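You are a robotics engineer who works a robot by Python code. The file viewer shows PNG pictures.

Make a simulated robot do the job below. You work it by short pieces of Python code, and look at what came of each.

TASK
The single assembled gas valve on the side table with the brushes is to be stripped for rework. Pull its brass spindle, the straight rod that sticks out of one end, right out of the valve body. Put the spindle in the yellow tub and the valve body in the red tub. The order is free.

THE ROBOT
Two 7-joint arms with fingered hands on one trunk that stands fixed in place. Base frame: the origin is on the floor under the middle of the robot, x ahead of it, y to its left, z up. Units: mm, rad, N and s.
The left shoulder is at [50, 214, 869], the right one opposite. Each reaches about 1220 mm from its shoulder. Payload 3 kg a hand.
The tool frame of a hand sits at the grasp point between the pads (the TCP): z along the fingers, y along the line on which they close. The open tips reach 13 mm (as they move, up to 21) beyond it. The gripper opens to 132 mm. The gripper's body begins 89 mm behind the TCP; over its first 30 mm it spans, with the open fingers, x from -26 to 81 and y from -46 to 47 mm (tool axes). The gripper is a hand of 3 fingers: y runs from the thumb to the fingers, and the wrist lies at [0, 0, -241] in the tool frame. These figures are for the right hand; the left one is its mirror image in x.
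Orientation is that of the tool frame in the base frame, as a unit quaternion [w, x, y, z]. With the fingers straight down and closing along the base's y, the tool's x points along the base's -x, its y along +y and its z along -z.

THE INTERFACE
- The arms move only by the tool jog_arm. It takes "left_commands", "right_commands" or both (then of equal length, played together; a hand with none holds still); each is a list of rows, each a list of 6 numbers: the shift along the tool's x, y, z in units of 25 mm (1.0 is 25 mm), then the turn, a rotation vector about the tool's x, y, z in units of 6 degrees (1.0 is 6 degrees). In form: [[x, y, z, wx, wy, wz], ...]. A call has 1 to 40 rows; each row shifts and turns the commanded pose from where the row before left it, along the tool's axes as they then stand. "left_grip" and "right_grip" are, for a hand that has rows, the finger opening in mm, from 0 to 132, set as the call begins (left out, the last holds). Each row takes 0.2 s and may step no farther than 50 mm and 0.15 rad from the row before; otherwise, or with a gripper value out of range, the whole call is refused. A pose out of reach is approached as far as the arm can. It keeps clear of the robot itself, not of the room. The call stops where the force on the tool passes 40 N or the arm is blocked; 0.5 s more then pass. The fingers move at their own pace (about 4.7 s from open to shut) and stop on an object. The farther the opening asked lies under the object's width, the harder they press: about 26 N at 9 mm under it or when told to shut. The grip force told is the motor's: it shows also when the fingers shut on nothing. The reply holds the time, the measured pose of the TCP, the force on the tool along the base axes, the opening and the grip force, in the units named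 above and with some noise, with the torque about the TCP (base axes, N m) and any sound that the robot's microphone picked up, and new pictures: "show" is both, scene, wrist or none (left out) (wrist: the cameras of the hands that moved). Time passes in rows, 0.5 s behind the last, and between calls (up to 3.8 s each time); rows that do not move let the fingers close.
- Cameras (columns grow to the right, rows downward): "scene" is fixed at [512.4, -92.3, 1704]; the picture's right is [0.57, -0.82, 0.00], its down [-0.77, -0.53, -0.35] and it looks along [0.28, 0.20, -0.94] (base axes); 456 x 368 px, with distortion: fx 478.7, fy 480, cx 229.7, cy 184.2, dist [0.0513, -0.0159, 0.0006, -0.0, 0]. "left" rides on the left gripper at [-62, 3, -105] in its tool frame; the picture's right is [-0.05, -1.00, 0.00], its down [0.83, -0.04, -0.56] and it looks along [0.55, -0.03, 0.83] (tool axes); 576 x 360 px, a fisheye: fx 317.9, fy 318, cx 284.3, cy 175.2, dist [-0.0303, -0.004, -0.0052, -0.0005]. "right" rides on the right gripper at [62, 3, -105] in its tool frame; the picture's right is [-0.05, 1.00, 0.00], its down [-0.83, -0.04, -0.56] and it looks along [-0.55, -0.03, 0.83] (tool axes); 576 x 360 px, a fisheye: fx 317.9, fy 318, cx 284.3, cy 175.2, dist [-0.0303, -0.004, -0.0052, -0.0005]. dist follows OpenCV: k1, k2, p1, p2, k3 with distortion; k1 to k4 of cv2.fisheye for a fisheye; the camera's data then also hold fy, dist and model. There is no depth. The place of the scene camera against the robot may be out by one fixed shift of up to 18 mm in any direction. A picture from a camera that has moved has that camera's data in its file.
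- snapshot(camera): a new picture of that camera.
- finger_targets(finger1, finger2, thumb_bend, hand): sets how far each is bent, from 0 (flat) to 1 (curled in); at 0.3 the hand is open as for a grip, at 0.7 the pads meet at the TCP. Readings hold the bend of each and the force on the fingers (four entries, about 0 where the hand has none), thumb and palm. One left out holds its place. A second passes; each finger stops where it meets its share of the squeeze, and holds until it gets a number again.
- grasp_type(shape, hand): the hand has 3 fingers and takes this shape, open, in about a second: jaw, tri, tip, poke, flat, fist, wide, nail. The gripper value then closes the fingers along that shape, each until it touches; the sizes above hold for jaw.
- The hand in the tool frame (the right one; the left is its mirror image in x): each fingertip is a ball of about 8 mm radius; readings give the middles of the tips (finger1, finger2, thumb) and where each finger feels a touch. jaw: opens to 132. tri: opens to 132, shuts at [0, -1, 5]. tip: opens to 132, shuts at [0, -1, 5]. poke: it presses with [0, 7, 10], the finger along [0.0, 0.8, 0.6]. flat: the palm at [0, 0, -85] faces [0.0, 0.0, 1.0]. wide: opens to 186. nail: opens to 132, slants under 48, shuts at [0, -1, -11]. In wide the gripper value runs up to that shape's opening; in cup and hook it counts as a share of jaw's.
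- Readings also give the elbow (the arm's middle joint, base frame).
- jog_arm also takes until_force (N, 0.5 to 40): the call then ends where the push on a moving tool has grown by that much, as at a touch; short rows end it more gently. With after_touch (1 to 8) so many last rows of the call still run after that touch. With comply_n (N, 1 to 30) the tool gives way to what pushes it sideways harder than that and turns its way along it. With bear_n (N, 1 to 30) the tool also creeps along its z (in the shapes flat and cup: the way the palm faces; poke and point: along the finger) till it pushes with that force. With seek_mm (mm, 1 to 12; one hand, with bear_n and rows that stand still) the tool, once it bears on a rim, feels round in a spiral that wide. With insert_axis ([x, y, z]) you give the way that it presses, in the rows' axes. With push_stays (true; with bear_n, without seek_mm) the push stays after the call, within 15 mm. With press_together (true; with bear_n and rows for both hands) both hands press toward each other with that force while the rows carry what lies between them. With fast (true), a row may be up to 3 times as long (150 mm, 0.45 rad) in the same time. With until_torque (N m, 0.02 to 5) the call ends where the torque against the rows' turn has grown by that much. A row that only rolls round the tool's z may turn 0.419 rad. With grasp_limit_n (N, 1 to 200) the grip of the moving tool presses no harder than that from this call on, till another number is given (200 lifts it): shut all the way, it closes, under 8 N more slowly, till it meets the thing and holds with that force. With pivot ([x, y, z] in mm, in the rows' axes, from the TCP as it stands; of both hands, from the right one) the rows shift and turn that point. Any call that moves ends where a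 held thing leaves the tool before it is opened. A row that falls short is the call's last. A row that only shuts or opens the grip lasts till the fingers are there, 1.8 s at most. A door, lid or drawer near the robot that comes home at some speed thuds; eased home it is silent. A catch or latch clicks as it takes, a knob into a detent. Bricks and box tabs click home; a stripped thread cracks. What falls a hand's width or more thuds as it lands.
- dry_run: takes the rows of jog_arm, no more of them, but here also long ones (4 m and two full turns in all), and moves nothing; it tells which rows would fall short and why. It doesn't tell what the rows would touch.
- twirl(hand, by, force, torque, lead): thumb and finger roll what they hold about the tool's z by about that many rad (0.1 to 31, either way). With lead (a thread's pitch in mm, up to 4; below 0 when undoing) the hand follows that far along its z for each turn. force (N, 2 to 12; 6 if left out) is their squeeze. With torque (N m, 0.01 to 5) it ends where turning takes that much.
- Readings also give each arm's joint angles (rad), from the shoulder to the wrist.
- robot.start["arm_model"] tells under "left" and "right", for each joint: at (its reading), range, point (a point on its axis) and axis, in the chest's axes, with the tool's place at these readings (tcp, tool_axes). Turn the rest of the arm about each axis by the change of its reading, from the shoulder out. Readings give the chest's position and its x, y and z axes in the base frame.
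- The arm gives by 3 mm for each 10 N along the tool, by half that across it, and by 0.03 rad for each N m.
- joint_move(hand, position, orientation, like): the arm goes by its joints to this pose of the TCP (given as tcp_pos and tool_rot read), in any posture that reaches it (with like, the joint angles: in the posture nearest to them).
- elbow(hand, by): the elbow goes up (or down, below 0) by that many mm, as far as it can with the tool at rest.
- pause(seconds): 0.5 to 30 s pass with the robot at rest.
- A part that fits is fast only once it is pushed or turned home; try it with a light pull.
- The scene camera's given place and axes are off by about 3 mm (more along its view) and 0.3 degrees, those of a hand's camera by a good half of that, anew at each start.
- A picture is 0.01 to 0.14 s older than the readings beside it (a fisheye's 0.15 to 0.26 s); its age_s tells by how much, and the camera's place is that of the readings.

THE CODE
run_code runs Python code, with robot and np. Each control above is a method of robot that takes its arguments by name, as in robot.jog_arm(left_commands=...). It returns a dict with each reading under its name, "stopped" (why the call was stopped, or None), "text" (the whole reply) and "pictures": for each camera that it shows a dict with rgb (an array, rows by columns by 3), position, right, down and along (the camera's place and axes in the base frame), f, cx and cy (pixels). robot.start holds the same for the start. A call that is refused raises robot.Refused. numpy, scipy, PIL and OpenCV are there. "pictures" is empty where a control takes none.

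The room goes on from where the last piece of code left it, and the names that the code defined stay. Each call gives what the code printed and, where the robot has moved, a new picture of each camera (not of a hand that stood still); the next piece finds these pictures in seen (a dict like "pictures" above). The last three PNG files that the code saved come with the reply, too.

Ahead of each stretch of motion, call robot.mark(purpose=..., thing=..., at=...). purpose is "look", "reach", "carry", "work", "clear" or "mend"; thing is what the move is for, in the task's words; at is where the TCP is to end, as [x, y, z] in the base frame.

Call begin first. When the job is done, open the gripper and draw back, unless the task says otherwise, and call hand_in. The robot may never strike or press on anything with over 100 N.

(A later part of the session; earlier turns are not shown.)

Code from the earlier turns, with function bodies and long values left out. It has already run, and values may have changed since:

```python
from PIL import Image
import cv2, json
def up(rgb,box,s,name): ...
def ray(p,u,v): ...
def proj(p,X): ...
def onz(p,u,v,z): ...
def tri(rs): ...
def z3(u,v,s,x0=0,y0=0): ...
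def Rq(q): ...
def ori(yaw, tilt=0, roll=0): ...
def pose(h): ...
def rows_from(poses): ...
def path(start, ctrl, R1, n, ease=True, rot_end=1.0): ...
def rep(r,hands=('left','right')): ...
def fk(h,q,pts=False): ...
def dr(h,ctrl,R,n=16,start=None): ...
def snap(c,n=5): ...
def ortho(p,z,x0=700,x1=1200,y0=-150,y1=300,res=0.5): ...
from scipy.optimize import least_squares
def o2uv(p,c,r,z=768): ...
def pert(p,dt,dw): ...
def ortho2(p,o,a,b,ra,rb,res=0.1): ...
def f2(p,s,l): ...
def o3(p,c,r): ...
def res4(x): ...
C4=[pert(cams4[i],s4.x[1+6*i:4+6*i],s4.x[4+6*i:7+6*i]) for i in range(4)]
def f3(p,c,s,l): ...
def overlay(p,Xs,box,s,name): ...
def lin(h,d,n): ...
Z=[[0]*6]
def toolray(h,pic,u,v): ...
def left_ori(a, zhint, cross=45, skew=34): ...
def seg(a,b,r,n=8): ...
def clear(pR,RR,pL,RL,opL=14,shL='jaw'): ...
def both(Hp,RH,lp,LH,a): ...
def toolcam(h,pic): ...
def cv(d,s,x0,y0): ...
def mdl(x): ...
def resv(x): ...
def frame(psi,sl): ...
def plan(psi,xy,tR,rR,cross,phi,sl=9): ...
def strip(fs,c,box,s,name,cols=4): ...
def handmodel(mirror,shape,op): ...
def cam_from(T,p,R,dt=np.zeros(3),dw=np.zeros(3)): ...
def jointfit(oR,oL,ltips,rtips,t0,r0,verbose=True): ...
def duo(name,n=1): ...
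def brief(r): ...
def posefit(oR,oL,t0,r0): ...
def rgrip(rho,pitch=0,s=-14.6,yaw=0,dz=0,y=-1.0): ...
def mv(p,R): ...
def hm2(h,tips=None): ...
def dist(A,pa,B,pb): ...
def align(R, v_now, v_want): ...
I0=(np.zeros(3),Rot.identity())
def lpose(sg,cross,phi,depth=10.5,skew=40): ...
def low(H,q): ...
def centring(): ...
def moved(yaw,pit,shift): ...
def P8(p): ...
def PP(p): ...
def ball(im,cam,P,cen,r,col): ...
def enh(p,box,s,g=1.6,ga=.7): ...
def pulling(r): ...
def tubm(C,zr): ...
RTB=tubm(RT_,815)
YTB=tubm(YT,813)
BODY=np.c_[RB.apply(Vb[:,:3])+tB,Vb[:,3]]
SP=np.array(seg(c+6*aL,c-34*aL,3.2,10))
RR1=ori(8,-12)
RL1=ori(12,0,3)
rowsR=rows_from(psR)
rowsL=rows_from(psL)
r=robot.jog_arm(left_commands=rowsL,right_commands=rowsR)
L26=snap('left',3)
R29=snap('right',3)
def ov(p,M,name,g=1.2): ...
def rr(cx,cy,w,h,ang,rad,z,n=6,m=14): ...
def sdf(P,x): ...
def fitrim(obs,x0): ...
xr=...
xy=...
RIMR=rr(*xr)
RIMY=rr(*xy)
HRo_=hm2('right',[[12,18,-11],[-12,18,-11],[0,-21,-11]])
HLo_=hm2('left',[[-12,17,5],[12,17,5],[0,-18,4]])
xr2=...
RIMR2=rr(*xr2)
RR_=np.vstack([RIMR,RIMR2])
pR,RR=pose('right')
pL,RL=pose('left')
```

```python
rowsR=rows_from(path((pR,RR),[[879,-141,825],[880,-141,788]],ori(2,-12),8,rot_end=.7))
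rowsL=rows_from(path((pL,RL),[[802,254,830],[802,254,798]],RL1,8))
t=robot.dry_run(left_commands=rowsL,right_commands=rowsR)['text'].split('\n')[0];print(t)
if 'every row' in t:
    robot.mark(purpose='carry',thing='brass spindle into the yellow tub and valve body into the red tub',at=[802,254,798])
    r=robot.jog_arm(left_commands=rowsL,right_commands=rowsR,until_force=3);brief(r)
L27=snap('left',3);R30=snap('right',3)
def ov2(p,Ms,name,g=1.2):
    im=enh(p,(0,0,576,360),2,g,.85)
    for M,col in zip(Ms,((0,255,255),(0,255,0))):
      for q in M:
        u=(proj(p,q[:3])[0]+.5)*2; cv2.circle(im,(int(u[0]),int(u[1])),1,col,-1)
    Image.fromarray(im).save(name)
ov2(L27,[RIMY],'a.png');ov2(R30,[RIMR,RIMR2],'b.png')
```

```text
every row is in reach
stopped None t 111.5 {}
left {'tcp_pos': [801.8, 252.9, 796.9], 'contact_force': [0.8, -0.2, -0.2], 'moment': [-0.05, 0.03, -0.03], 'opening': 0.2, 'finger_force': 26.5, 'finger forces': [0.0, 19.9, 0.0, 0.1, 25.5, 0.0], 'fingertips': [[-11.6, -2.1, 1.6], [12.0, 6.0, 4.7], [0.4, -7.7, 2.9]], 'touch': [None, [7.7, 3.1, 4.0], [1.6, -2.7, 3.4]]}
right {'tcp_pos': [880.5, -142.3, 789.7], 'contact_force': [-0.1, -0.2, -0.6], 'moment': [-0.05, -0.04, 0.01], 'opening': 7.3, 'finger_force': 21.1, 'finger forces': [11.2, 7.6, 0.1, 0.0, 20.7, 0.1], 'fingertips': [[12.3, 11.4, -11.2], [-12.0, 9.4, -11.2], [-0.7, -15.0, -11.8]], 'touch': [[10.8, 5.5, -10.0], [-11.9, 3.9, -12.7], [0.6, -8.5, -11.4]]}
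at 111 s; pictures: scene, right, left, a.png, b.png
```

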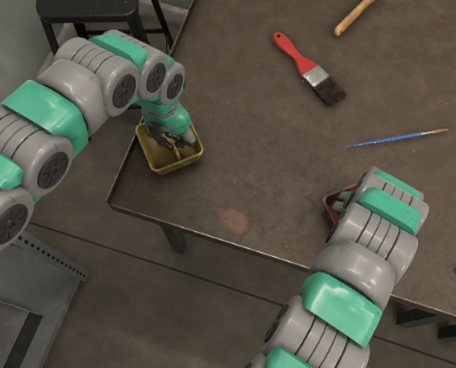

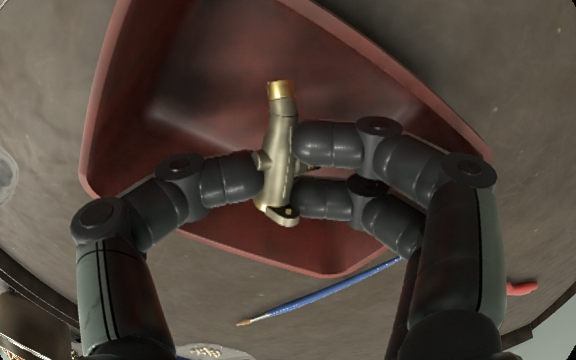

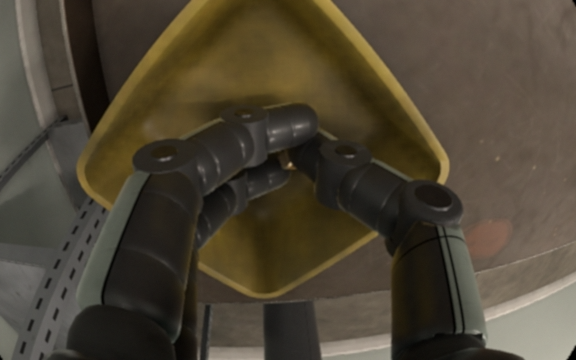

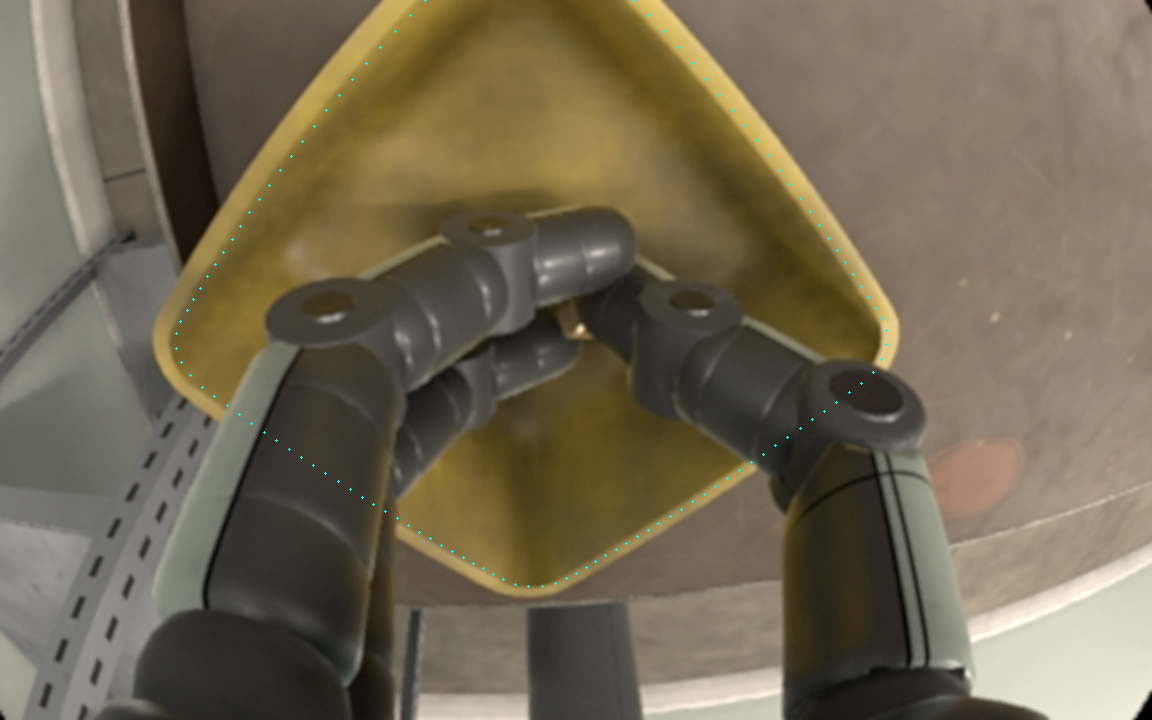

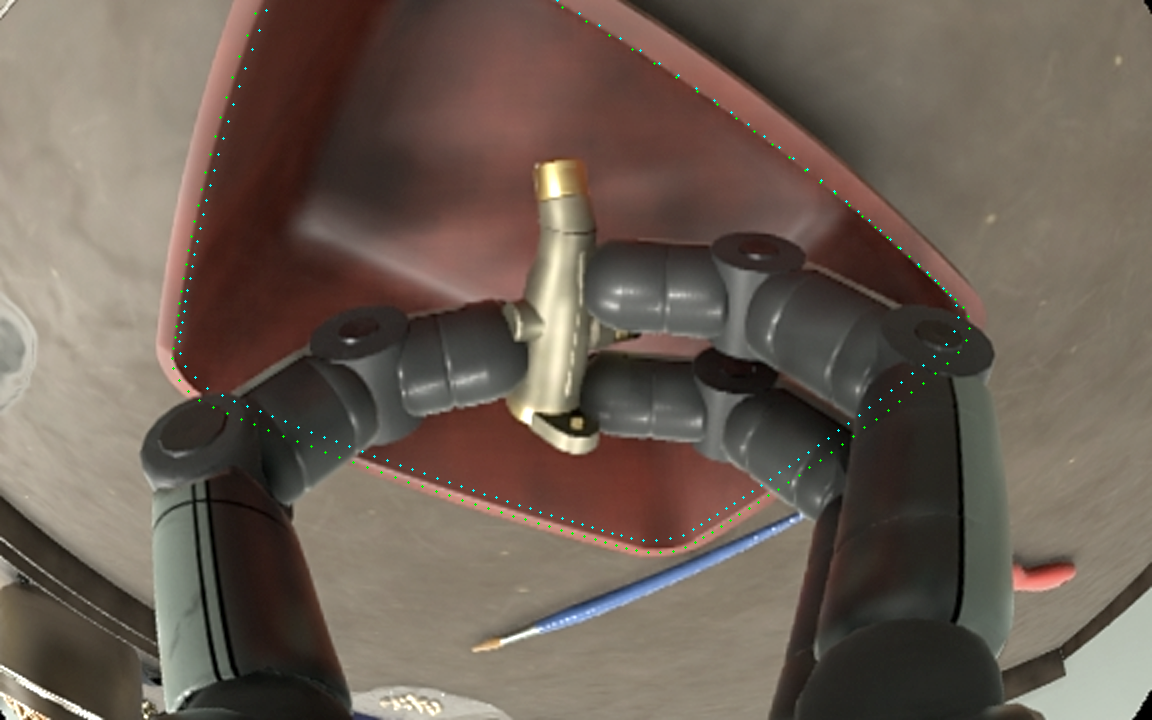

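```python
robot.mark(purpose='clear',thing='brass spindle and valve body',at=[802,254,798])
r=robot.jog_arm(left_commands=Z*4,right_commands=Z*4,left_grip=20,right_grip=23);brief(r)
L28=snap('left',3);R31=snap('right',3)
ov2(L28,[RIMY],'a.png',1.5);ov2(R31,[RIMR,RIMR2],'b.png',1.5)
```

```text
stopped None t 113.4 {}
left {'tcp_pos': [801.8, 253.0, 796.9], 'contact_force': [-0.6, 0.3, 0.5], 'mean force': [0.15, 0.03, 0.06], 'moment': [0.02, 0.01, 0.03], 'opening': 20.0, 'finger_force': 0.1, 'finger forces': [0.0, 0.1, 0.0, 0.1, 0.1, 0.1], 'fingertips': [[-11.5, 17.9, 4.9], [12.1, 17.7, 5.2], [0.5, -19.0, 4.7]]}
right {'tcp_pos': [880.5, -142.4, 789.6], 'contact_force': [0.3, 0.2, 0.1], 'mean force': [0.24, -0.17, -0.04], 'moment': [-0.01, 0.02, 0.01], 'opening': 21.5, 'finger_force': 0.0, 'finger forces': [0.0, 0.0, 0.0, 0.0, 0.0, 0.0], 'fingertips': [[11.7, 18.5, -10.1], [-12.1, 19.3, -10.6], [-0.1, -19.9, -11.9]]}
at 113 s; pictures: scene, right, left, a.png, b.png
```

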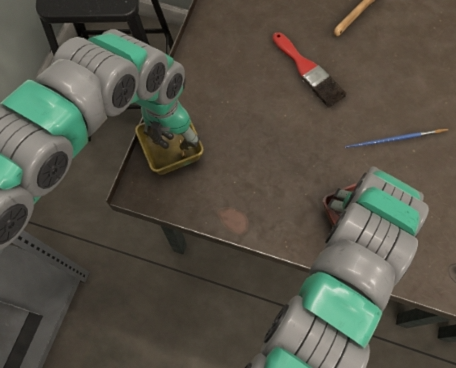

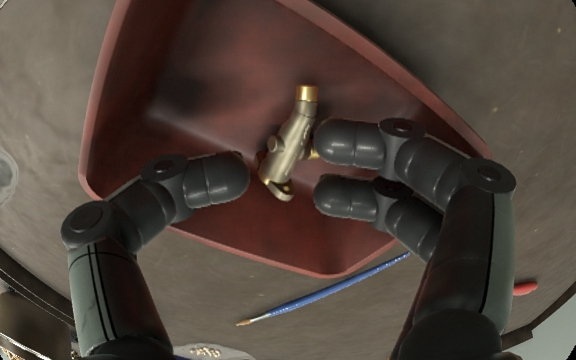

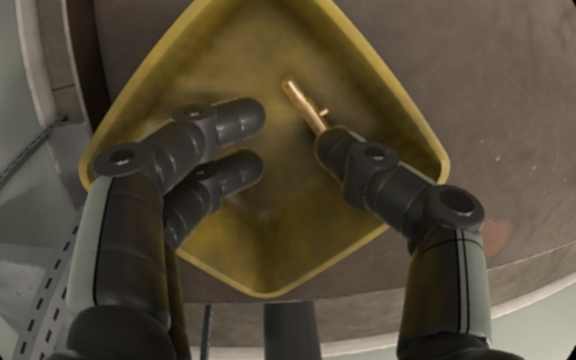

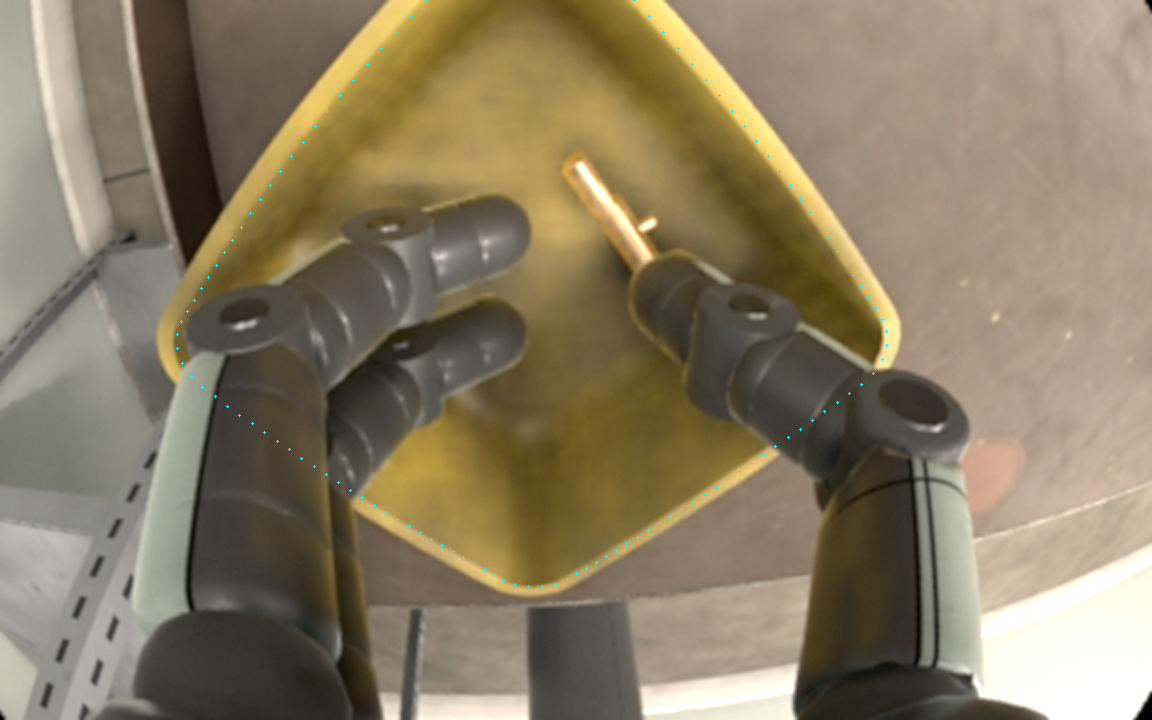

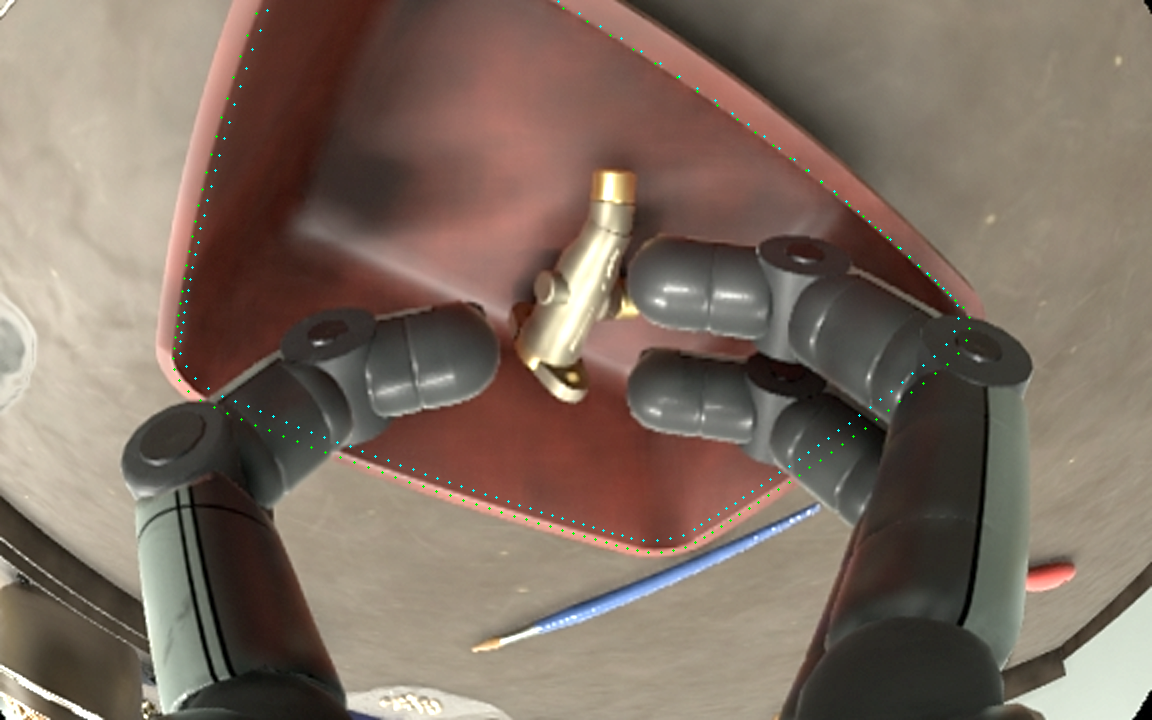

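```python
pR,RR=pose('right');pL,RL=pose('left')
psR=path((pR,RR),[pR+[-8,0,90],[790,-160,930]],RR,8)
psL=path((pL,RL),[pL+[0,0,90],[780,262,930]],RL,8)
for i,(qR,qL) in enumerate(zip(psR,psL)):
    o=2.9*(i+.5)
    print(qR[0].round(),dist(hm2('right',[[12,19+o,-11],[-12,19+o,-11],[0,-20-o,-11]]),qR,RR_,I0),dist(hm2('left',[[-12,18+o,5],[12,18+o,5],[0,-19-o,4]]),qL,RIMY,I0))
rowsR=rows_from(psR);rowsL=rows_from(psL)
t=robot.dry_run(left_commands=rowsL,right_commands=rowsR)['text'].split('\n')[0];print(t)
if 'every row' in t:
    robot.mark(purpose='clear',thing='yellow tub and red tub',at=[780,262,930])
    r=robot.jog_arm(left_commands=rowsL,right_commands=rowsR,left_grip=70,right_grip=70);brief(r)
L29=snap('left',3);R32=snap('right',3);S6=snap('scene',5)
ov2(L29,[RIMY],'a.png');ov2(R32,[RIMR,RIMR2],'b.png')
S0_=robot.start['pictures']['scene']
Image.fromarray(np.hstack([enh(p,(90,0,456,300),3,1.15,.9) for p in (S0_,S6)])).save('c.png')
```

```text
[ 880. -142.  790.] 3.0 10.1
[ 879. -143.  803.] 5.9 12.9
[ 875. -143.  823.] 16.8 19.6
[ 866. -144.  846.] 34.1 32.2
[ 854. -147.  870.] 54.7 48.7
[ 837. -150.  891.] 76.7 66.2
[ 819. -154.  909.] 96.7 81.3
[ 802. -157.  922.] 111.7 92.6
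[ 790. -160.  930.] 121.9 99.3
every row is in reach
stopped None t 115.5 {}
left {'tcp_pos': [779.5, 264.8, 931.5], 'contact_force': [-0.5, -0.1, -0.1], 'moment': [0.0, -0.01, 0.01], 'opening': 69.2, 'finger_force': 0.1, 'finger forces': [0.1, 0.0, 0.0, 0.1, 0.0, 0.2], 'fingertips': [[-11.6, 42.5, 4.4], [12.0, 42.4, 4.9], [0.4, -44.1, 4.1]]}
right {'tcp_pos': [790.2, -160.6, 928.8], 'contact_force': [-0.8, 0.4, -0.2], 'moment': [0.0, 0.0, 0.01], 'opening': 70.3, 'finger_force': 0.1, 'finger forces': [0.1, 0.0, 0.0, 0.0, 0.1, 0.1], 'fingertips': [[11.6, 43.9, 4.0], [-11.3, 43.3, 3.2], [-0.1, -44.0, 3.5]]}
at 115 s; pictures: scene, right, left, a.png, b.png
```

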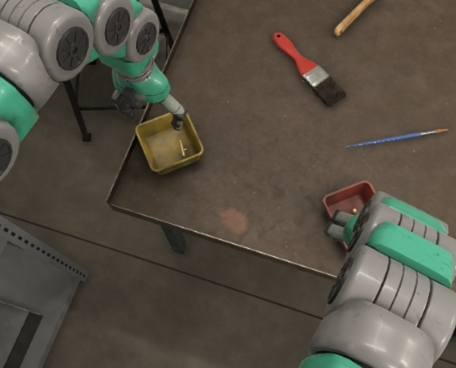

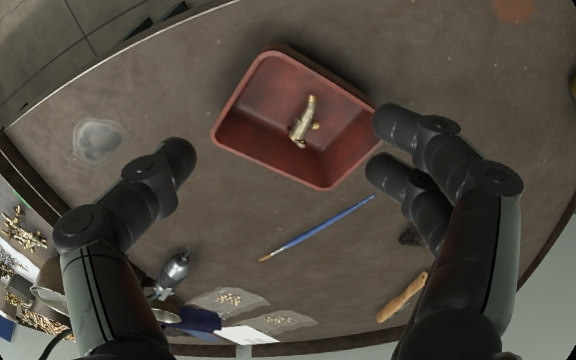

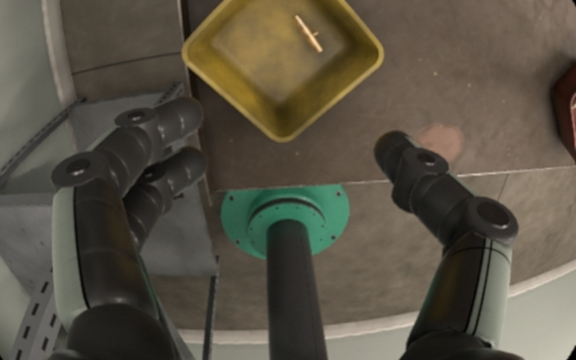

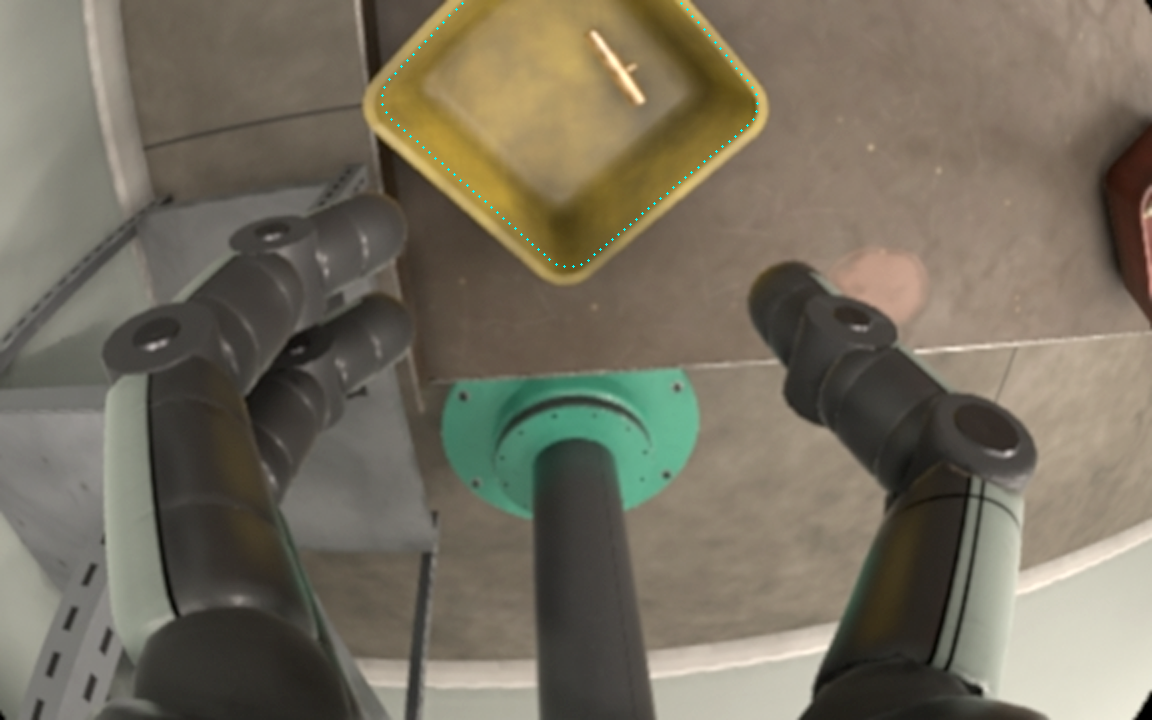

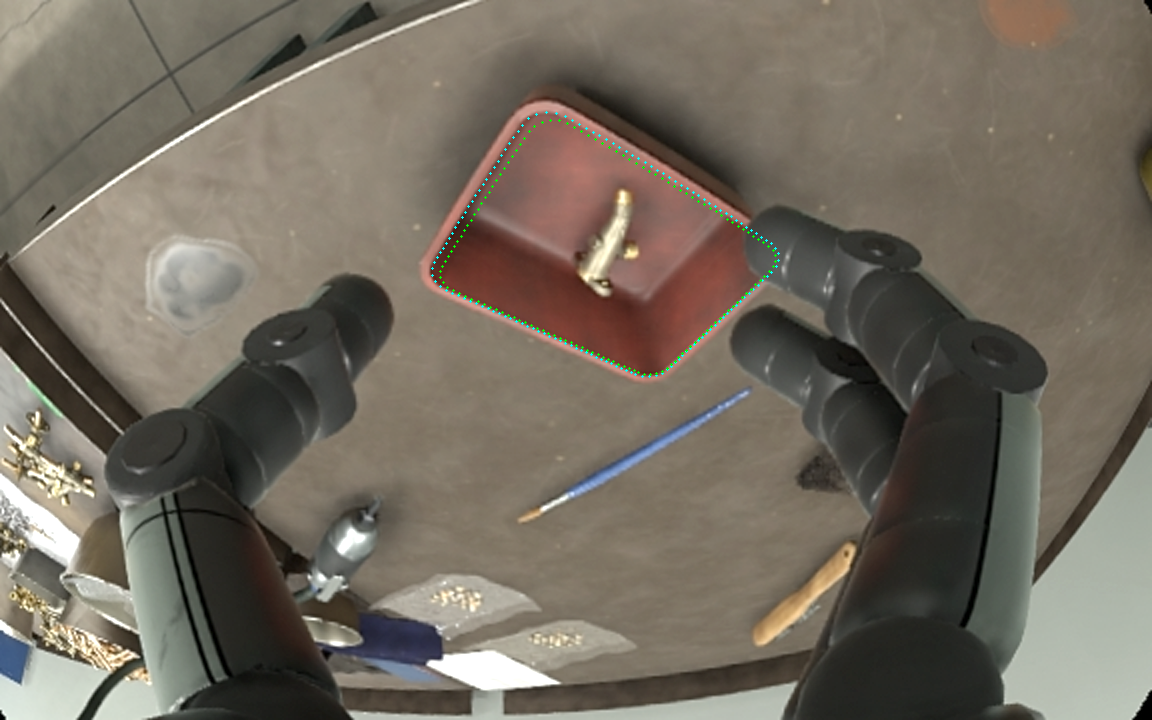

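```python
Image.fromarray(np.hstack([enh(p,(0,0,456,368),2,1.15,.9) for p in (S0_,S6)])).save('final_compare.png')
```

```text
at 115 s; pictures: final_compare.png
```

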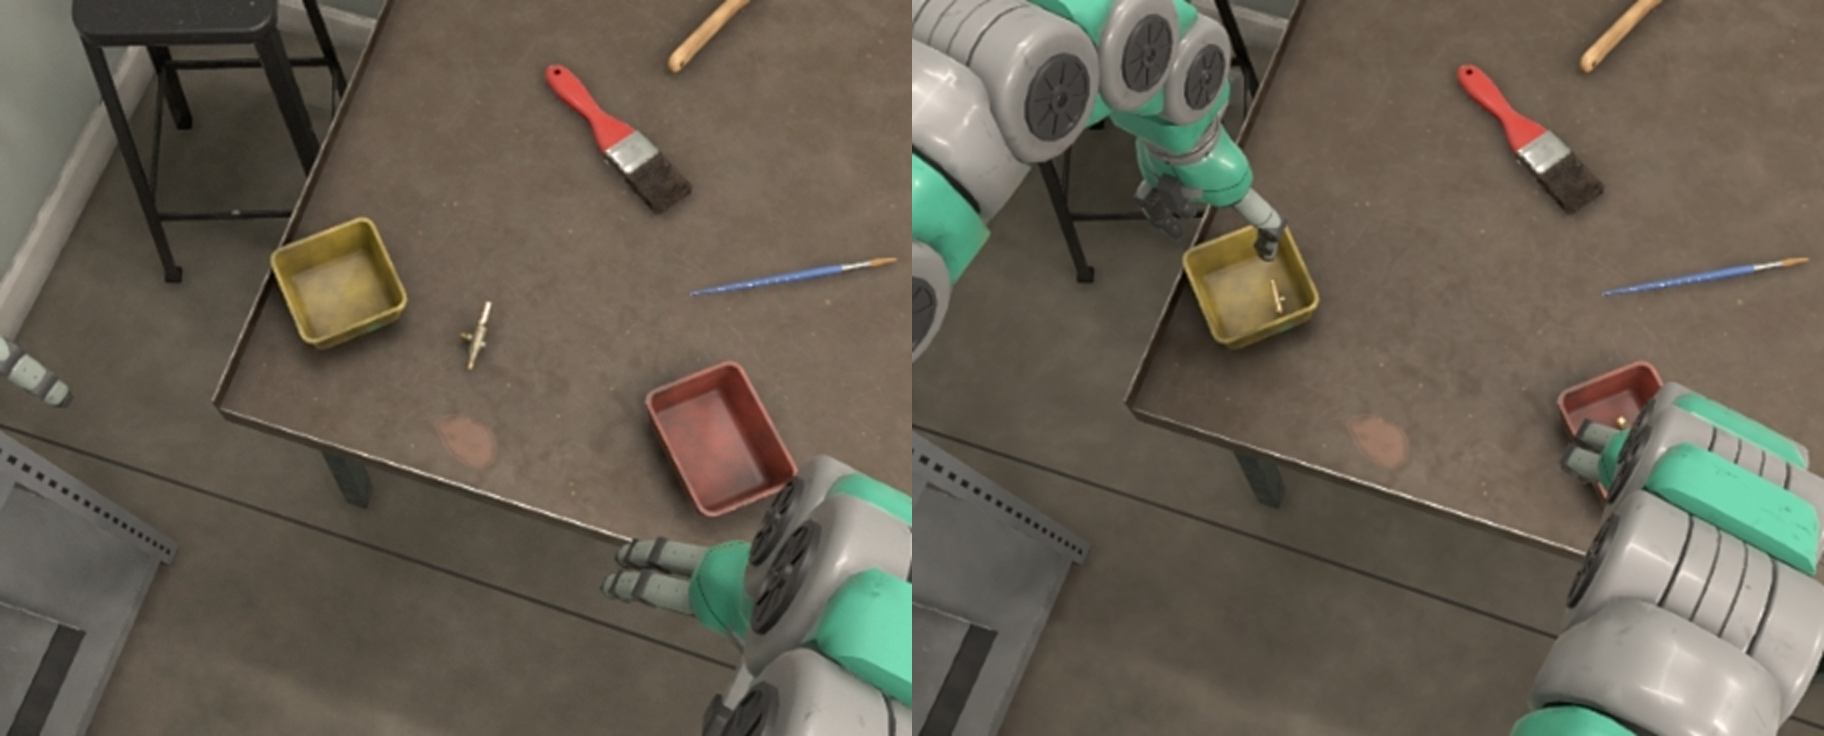

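Request:
hand_in()

```text
Handed in.
```

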